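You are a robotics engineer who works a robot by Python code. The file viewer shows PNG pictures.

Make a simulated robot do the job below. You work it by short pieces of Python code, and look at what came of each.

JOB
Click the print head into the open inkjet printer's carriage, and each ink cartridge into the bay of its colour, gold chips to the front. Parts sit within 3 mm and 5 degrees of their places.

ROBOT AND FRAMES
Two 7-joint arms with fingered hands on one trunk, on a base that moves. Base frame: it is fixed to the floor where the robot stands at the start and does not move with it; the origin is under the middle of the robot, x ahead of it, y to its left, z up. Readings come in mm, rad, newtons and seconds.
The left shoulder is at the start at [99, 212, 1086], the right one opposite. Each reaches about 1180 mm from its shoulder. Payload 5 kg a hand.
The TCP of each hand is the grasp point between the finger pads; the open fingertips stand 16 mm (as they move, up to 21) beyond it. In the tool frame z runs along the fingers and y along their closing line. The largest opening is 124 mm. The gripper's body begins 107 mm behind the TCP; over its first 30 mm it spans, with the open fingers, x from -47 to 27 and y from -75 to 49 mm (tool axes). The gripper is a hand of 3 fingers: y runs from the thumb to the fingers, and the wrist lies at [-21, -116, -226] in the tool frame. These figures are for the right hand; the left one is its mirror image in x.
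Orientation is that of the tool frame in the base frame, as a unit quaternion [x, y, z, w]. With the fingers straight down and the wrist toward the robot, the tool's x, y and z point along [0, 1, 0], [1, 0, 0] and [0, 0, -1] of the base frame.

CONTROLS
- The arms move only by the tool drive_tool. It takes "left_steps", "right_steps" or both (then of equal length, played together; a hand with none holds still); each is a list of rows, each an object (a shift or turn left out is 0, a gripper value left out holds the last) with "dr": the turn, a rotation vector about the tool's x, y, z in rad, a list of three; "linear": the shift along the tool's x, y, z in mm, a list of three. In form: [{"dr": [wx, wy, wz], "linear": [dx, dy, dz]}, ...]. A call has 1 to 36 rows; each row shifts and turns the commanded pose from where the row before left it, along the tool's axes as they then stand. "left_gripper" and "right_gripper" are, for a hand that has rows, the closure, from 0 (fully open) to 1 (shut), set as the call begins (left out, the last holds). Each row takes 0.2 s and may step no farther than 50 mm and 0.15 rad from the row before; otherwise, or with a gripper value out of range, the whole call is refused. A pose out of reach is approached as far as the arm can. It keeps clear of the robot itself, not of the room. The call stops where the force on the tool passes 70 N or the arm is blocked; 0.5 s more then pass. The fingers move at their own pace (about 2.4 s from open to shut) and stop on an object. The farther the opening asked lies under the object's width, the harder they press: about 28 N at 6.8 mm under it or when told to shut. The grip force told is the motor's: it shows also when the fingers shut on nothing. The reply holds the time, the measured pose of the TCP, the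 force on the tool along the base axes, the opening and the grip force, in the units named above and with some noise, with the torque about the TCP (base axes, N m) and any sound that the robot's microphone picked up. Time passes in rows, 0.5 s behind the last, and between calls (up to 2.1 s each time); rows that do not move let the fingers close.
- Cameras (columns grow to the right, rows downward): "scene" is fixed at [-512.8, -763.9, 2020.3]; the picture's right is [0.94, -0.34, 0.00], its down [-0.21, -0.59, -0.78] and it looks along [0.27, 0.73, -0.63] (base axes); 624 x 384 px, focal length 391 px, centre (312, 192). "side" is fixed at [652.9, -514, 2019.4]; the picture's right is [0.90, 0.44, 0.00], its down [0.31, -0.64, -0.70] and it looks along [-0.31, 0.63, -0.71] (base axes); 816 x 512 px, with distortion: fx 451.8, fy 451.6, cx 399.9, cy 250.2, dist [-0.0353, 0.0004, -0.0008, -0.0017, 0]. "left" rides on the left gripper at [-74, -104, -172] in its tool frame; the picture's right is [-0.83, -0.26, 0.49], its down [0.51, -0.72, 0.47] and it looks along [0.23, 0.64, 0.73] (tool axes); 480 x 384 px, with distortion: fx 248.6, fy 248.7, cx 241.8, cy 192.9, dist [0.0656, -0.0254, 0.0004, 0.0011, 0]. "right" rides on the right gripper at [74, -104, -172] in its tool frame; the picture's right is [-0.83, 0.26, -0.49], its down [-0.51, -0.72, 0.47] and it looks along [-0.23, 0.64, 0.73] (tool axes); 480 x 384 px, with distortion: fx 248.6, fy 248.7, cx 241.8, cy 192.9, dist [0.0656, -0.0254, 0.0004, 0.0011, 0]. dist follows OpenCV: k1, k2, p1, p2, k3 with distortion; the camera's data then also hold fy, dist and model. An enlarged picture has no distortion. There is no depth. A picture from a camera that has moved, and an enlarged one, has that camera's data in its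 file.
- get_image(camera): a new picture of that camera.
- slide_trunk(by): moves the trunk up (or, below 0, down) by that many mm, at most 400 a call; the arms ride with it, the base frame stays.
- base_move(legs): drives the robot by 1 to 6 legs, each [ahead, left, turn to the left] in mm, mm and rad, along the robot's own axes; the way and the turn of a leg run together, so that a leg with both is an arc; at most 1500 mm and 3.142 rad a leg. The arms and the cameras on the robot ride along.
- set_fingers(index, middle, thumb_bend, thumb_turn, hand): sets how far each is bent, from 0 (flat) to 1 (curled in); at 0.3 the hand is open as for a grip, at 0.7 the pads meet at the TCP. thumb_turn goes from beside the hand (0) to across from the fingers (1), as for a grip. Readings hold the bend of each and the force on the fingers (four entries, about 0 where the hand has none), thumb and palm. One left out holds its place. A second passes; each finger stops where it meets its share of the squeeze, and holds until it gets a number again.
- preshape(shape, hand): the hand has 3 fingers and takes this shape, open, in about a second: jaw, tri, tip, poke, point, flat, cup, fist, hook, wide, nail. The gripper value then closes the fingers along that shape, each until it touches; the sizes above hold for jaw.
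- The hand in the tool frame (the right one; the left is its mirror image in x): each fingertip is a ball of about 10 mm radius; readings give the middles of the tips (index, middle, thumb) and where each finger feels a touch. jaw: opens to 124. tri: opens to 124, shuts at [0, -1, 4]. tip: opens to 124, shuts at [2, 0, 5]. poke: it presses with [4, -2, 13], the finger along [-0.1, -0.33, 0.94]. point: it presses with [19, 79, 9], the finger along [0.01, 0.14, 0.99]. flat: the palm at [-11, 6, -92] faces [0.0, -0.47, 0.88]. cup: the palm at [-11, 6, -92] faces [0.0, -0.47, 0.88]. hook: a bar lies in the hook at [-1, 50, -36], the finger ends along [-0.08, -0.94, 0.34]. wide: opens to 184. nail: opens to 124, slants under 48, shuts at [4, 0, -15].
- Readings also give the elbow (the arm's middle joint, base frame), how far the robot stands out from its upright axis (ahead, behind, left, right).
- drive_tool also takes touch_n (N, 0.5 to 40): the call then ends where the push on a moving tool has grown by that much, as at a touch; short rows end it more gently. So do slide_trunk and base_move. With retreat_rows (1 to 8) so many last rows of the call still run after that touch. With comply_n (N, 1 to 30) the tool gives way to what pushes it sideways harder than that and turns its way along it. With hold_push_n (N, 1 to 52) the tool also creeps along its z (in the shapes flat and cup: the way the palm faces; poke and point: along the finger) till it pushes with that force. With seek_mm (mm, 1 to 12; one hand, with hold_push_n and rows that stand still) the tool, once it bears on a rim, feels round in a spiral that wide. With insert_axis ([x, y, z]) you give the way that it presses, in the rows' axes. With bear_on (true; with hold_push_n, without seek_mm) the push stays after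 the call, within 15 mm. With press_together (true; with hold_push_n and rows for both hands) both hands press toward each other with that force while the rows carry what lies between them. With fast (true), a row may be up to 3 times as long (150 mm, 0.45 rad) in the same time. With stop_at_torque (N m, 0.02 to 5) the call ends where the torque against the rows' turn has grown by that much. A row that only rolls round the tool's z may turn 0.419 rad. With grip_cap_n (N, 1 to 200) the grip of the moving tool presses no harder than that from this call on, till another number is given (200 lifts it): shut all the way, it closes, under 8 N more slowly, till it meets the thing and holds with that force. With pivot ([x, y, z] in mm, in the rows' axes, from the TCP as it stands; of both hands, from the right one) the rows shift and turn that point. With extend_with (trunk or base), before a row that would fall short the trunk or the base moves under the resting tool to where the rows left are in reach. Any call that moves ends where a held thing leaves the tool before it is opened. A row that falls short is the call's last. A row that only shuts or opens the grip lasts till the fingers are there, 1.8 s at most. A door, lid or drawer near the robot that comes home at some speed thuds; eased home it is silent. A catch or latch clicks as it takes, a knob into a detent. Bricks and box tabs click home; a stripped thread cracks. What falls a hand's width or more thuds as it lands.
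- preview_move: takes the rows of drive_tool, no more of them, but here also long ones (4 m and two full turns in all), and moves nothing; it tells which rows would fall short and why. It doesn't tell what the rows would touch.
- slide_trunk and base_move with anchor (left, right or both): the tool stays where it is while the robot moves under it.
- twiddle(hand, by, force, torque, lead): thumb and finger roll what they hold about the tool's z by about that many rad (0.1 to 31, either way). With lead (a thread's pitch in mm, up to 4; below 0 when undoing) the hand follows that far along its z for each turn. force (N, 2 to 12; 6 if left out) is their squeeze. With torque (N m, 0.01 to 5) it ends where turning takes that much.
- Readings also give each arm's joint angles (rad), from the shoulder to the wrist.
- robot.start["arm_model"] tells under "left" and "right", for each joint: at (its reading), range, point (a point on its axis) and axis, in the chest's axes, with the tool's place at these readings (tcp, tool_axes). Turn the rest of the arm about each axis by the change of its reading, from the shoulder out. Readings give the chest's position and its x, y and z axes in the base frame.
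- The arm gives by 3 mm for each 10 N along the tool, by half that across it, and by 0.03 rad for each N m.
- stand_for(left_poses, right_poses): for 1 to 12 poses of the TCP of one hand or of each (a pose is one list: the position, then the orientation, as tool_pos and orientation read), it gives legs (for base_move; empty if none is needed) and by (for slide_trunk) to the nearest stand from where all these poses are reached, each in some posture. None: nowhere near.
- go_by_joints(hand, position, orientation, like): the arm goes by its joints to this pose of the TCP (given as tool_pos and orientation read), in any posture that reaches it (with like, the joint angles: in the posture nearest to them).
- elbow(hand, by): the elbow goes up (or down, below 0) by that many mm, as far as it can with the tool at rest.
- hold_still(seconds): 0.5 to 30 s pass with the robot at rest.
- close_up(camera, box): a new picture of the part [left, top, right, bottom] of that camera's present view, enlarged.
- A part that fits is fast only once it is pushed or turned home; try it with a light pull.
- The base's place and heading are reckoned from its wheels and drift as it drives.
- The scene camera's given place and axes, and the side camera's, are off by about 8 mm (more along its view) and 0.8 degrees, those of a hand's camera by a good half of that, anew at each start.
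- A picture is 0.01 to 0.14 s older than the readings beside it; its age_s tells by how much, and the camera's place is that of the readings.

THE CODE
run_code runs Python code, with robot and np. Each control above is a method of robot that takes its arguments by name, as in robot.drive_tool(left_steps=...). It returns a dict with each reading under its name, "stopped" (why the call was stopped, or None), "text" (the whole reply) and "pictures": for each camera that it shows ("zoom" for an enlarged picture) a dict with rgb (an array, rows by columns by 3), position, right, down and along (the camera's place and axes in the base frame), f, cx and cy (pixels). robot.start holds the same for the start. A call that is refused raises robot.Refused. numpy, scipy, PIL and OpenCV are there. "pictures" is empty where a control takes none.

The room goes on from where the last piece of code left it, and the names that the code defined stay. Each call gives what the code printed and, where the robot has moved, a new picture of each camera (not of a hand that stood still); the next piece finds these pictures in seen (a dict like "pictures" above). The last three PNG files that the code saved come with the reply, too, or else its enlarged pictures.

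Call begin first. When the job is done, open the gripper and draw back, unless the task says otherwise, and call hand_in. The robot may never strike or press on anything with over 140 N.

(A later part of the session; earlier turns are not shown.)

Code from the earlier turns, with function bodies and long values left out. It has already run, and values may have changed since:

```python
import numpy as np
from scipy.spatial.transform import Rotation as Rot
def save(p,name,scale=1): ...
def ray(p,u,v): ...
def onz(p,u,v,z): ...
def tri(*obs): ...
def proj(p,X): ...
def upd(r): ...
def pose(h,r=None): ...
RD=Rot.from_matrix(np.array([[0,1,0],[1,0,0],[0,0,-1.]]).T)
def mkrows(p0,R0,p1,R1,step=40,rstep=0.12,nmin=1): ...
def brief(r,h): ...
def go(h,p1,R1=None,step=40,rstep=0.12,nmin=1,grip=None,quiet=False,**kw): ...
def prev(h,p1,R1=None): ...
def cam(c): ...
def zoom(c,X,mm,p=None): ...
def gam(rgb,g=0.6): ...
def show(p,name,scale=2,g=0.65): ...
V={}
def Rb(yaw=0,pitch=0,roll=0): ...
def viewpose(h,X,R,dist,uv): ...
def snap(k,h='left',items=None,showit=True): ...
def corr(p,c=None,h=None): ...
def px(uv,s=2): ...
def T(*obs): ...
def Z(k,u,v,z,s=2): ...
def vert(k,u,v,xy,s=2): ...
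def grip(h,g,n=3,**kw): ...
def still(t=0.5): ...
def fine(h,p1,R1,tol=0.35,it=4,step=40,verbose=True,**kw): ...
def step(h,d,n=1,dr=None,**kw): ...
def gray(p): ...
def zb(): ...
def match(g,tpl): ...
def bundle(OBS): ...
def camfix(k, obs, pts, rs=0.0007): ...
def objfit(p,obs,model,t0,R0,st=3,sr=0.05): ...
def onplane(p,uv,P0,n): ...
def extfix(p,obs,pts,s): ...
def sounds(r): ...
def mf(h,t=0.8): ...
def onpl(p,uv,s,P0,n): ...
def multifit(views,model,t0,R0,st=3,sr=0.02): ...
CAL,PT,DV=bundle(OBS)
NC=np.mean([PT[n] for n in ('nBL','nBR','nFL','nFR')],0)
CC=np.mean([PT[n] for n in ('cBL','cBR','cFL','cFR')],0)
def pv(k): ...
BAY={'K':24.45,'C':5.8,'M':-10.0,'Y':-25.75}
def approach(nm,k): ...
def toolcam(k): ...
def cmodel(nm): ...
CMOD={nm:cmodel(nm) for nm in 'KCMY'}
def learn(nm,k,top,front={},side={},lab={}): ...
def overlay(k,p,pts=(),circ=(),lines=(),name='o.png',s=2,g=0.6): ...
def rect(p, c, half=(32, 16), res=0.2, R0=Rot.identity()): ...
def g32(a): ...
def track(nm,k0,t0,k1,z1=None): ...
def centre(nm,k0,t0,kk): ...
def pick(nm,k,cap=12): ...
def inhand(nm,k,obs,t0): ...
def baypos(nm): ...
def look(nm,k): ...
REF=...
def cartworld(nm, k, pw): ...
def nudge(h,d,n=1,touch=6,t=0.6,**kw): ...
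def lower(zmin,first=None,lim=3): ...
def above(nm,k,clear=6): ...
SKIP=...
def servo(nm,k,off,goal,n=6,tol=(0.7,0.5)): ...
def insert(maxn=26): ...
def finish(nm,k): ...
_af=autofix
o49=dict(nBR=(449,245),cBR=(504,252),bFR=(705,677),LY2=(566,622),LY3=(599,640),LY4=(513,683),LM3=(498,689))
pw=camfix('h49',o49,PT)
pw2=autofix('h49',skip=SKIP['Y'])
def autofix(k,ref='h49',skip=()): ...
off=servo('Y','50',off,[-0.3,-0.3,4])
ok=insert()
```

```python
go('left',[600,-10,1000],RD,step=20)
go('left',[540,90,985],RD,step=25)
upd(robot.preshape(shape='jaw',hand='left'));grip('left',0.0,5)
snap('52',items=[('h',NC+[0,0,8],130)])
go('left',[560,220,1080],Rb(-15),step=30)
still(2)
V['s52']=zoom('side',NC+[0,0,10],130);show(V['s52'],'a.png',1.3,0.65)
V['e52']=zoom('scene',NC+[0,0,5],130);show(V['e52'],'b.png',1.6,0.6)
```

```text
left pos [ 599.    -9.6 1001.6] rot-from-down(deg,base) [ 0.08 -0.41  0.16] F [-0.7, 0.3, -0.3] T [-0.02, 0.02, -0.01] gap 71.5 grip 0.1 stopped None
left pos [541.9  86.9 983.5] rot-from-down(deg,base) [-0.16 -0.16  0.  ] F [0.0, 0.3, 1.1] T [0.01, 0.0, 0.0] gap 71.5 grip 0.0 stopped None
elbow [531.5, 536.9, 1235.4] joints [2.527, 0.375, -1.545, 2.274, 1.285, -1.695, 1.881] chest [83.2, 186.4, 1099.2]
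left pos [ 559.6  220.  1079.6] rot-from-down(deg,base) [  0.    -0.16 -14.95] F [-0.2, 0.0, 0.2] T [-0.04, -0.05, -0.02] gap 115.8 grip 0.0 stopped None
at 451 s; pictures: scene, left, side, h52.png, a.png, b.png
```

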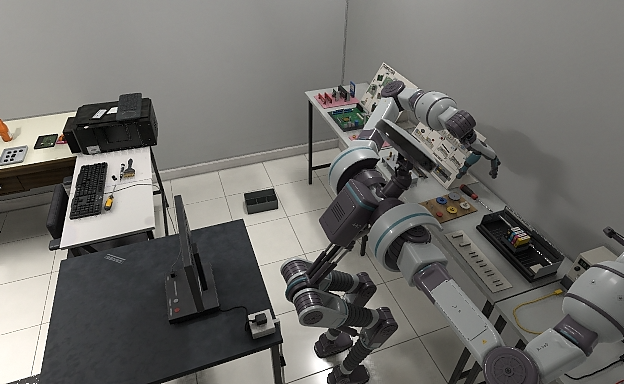

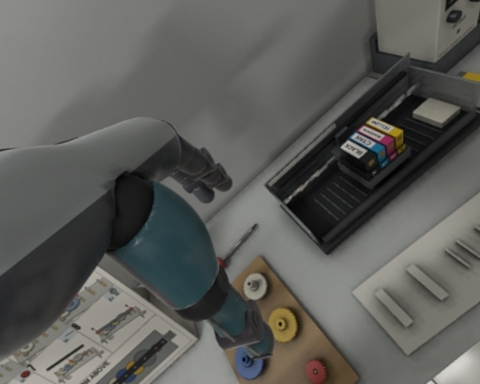

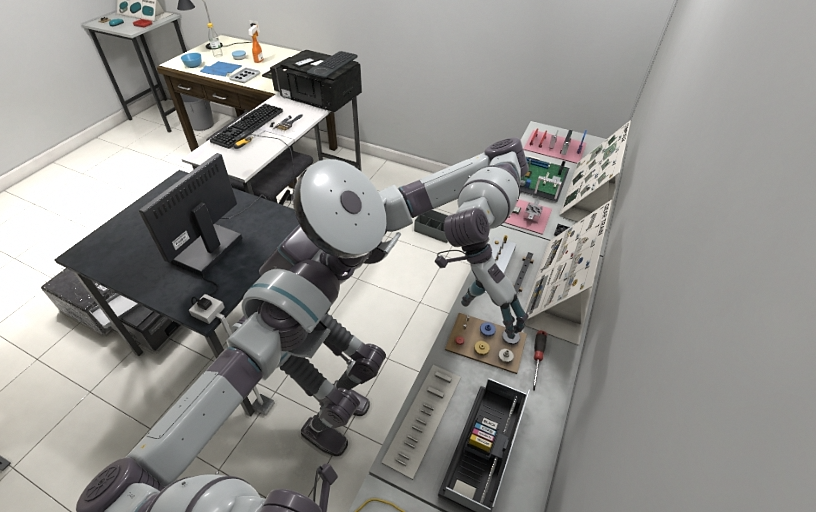

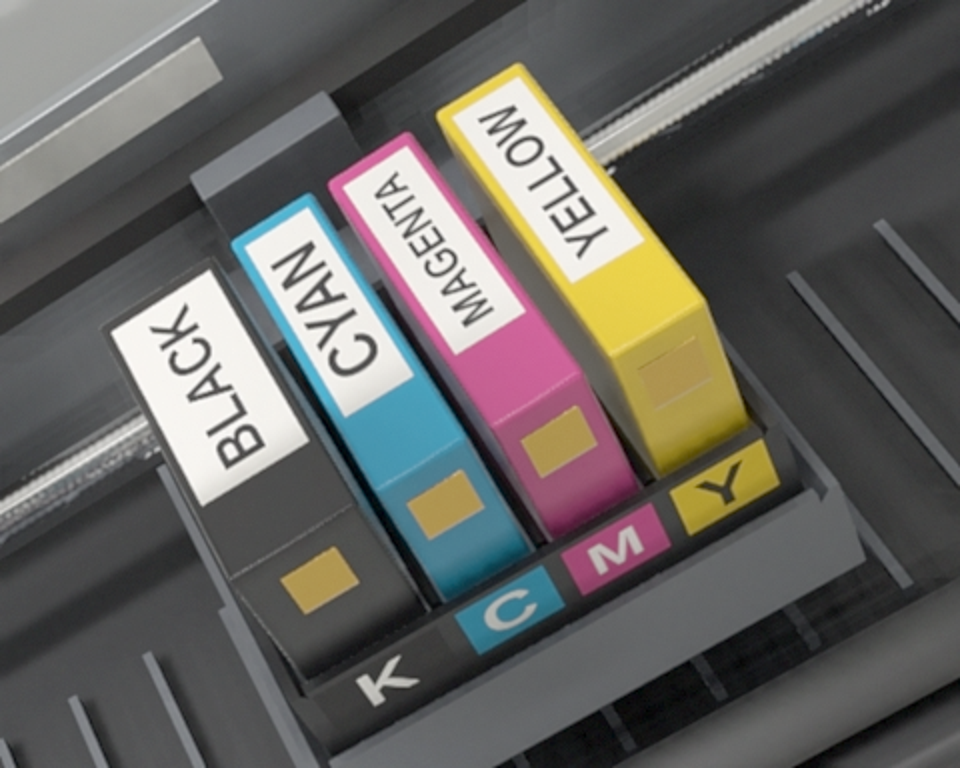

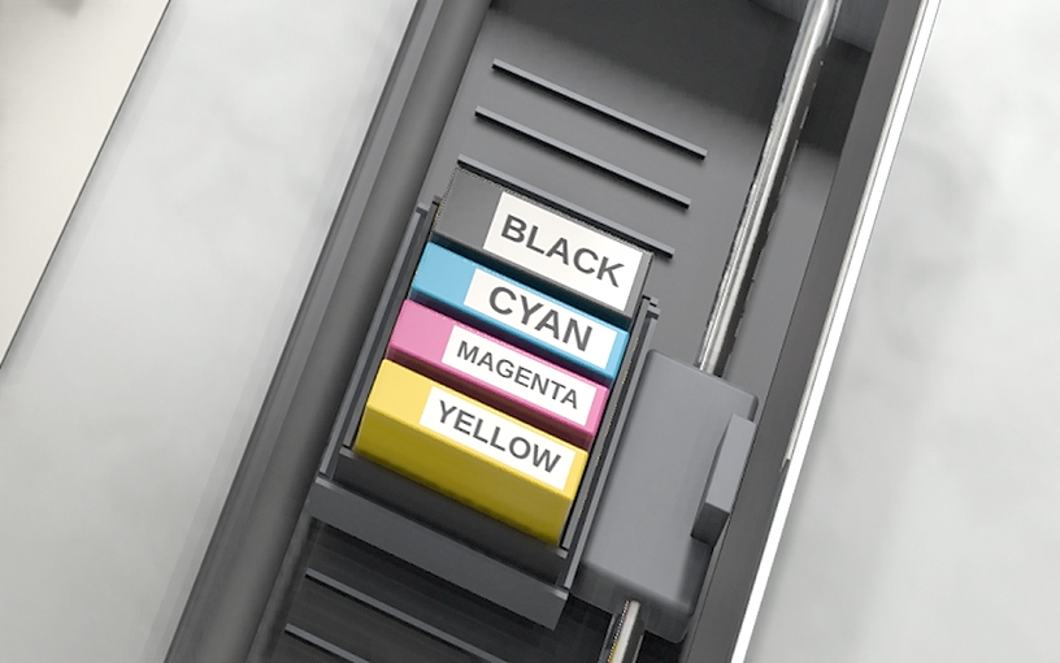

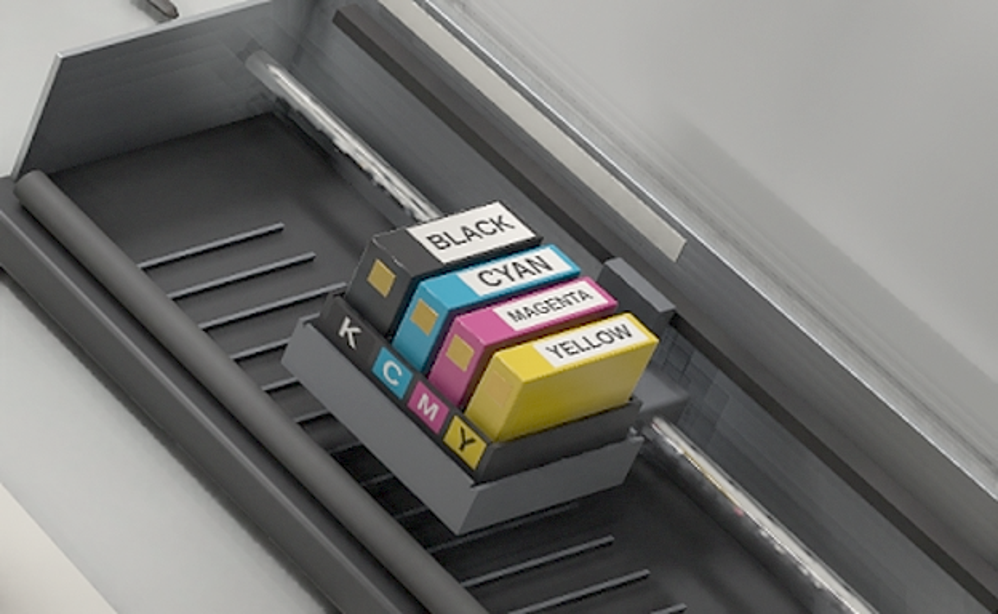

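```python
o52=dict(LY1=(669,491),LY2=(762,439),LY3=(780,485),LY4=(688,537),LM1=(561,553),LM2=(651,502),LM3=(671,545),LM4=(581,596),LC1=(455,614),LC2=(542,564),LC3=(565,605),LC4=(477,655),bFR=(865,562),cBL=(157,468),cFR=(836,483))
pw=camfix('h52',o52,PT)
fin={'K':dict(lBL=(108,332),lBR=(209,269),lFR=(309,442),lFL=(201,507),tFL=(230,577),tFR=(353,505)),
'C':dict(lBL=(244,247),lBR=(307,208),lFR=(414,376),lFL=(345,417),tFL=(378,489),tFR=(463,439)),
'M':dict(lBL=(342,186),lBR=(407,146),lFR=(526,311),lFL=(456,354),tFL=(494,425),tFR=(584,371)),
'Y':dict(lBL=(450,117),lBR=(518,75),lFR=(645,239),lFL=(572,283),tFL=(611,355),tFR=(705,299))}
for nm,o in fin.items():
    t,R=multifit([(pw,o,2,0.7)],CMOD[nm],np.array([NC[0],BAY[nm],922.]),Rot.identity(),st=3,sr=0.05)
    print(nm,'top centre vs bay',(t-[NC[0],BAY[nm],878.3+44]).round(1))
print('head vs carriage',(NC-CC).round(1),'floor->top',round(NC[2]-PT['oBL'][2],1))
```

```text
h52 camfix [-0.01  0.57 -1.  ] [ 0.01 -0.   -0.01] res 2.0
obj [644.48  24.43 921.33] rot [ 0.19 -0.01 -0.52] res 1.9 sd [1.45 0.15 1.62] [0.91 0.52 0.24]
K top centre vs bay [ 0.5 -0.  -1. ]
obj [645.16   5.79 920.48] rot [ 0.08  0.27 -0.69] res 1.6 sd [1.67 0.08 1.87] [1.18 0.58 0.21]
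C top centre vs bay [ 1.1 -0.  -1.8]
obj [643.74 -10.05 921.62] rot [-0.22 -0.12  0.05] res 0.7 sd [1.55 0.16 1.74] [1.13 0.57 0.21]
M top centre vs bay [-0.3 -0.  -0.7]
obj [643.11 -26.52 922.35] rot [-0.51 -0.09 -0.71] res 0.9 sd [1.55 0.28 1.75] [1.12 0.57 0.21]
Y top centre vs bay [-0.9 -0.8  0.1]
head vs carriage [ 0.1 -0.4 13.7] floor->top 27.9
at 451 s; pictures: none, as the robot has not moved
```

Request:
hand_in()

```text
Handed in.
```

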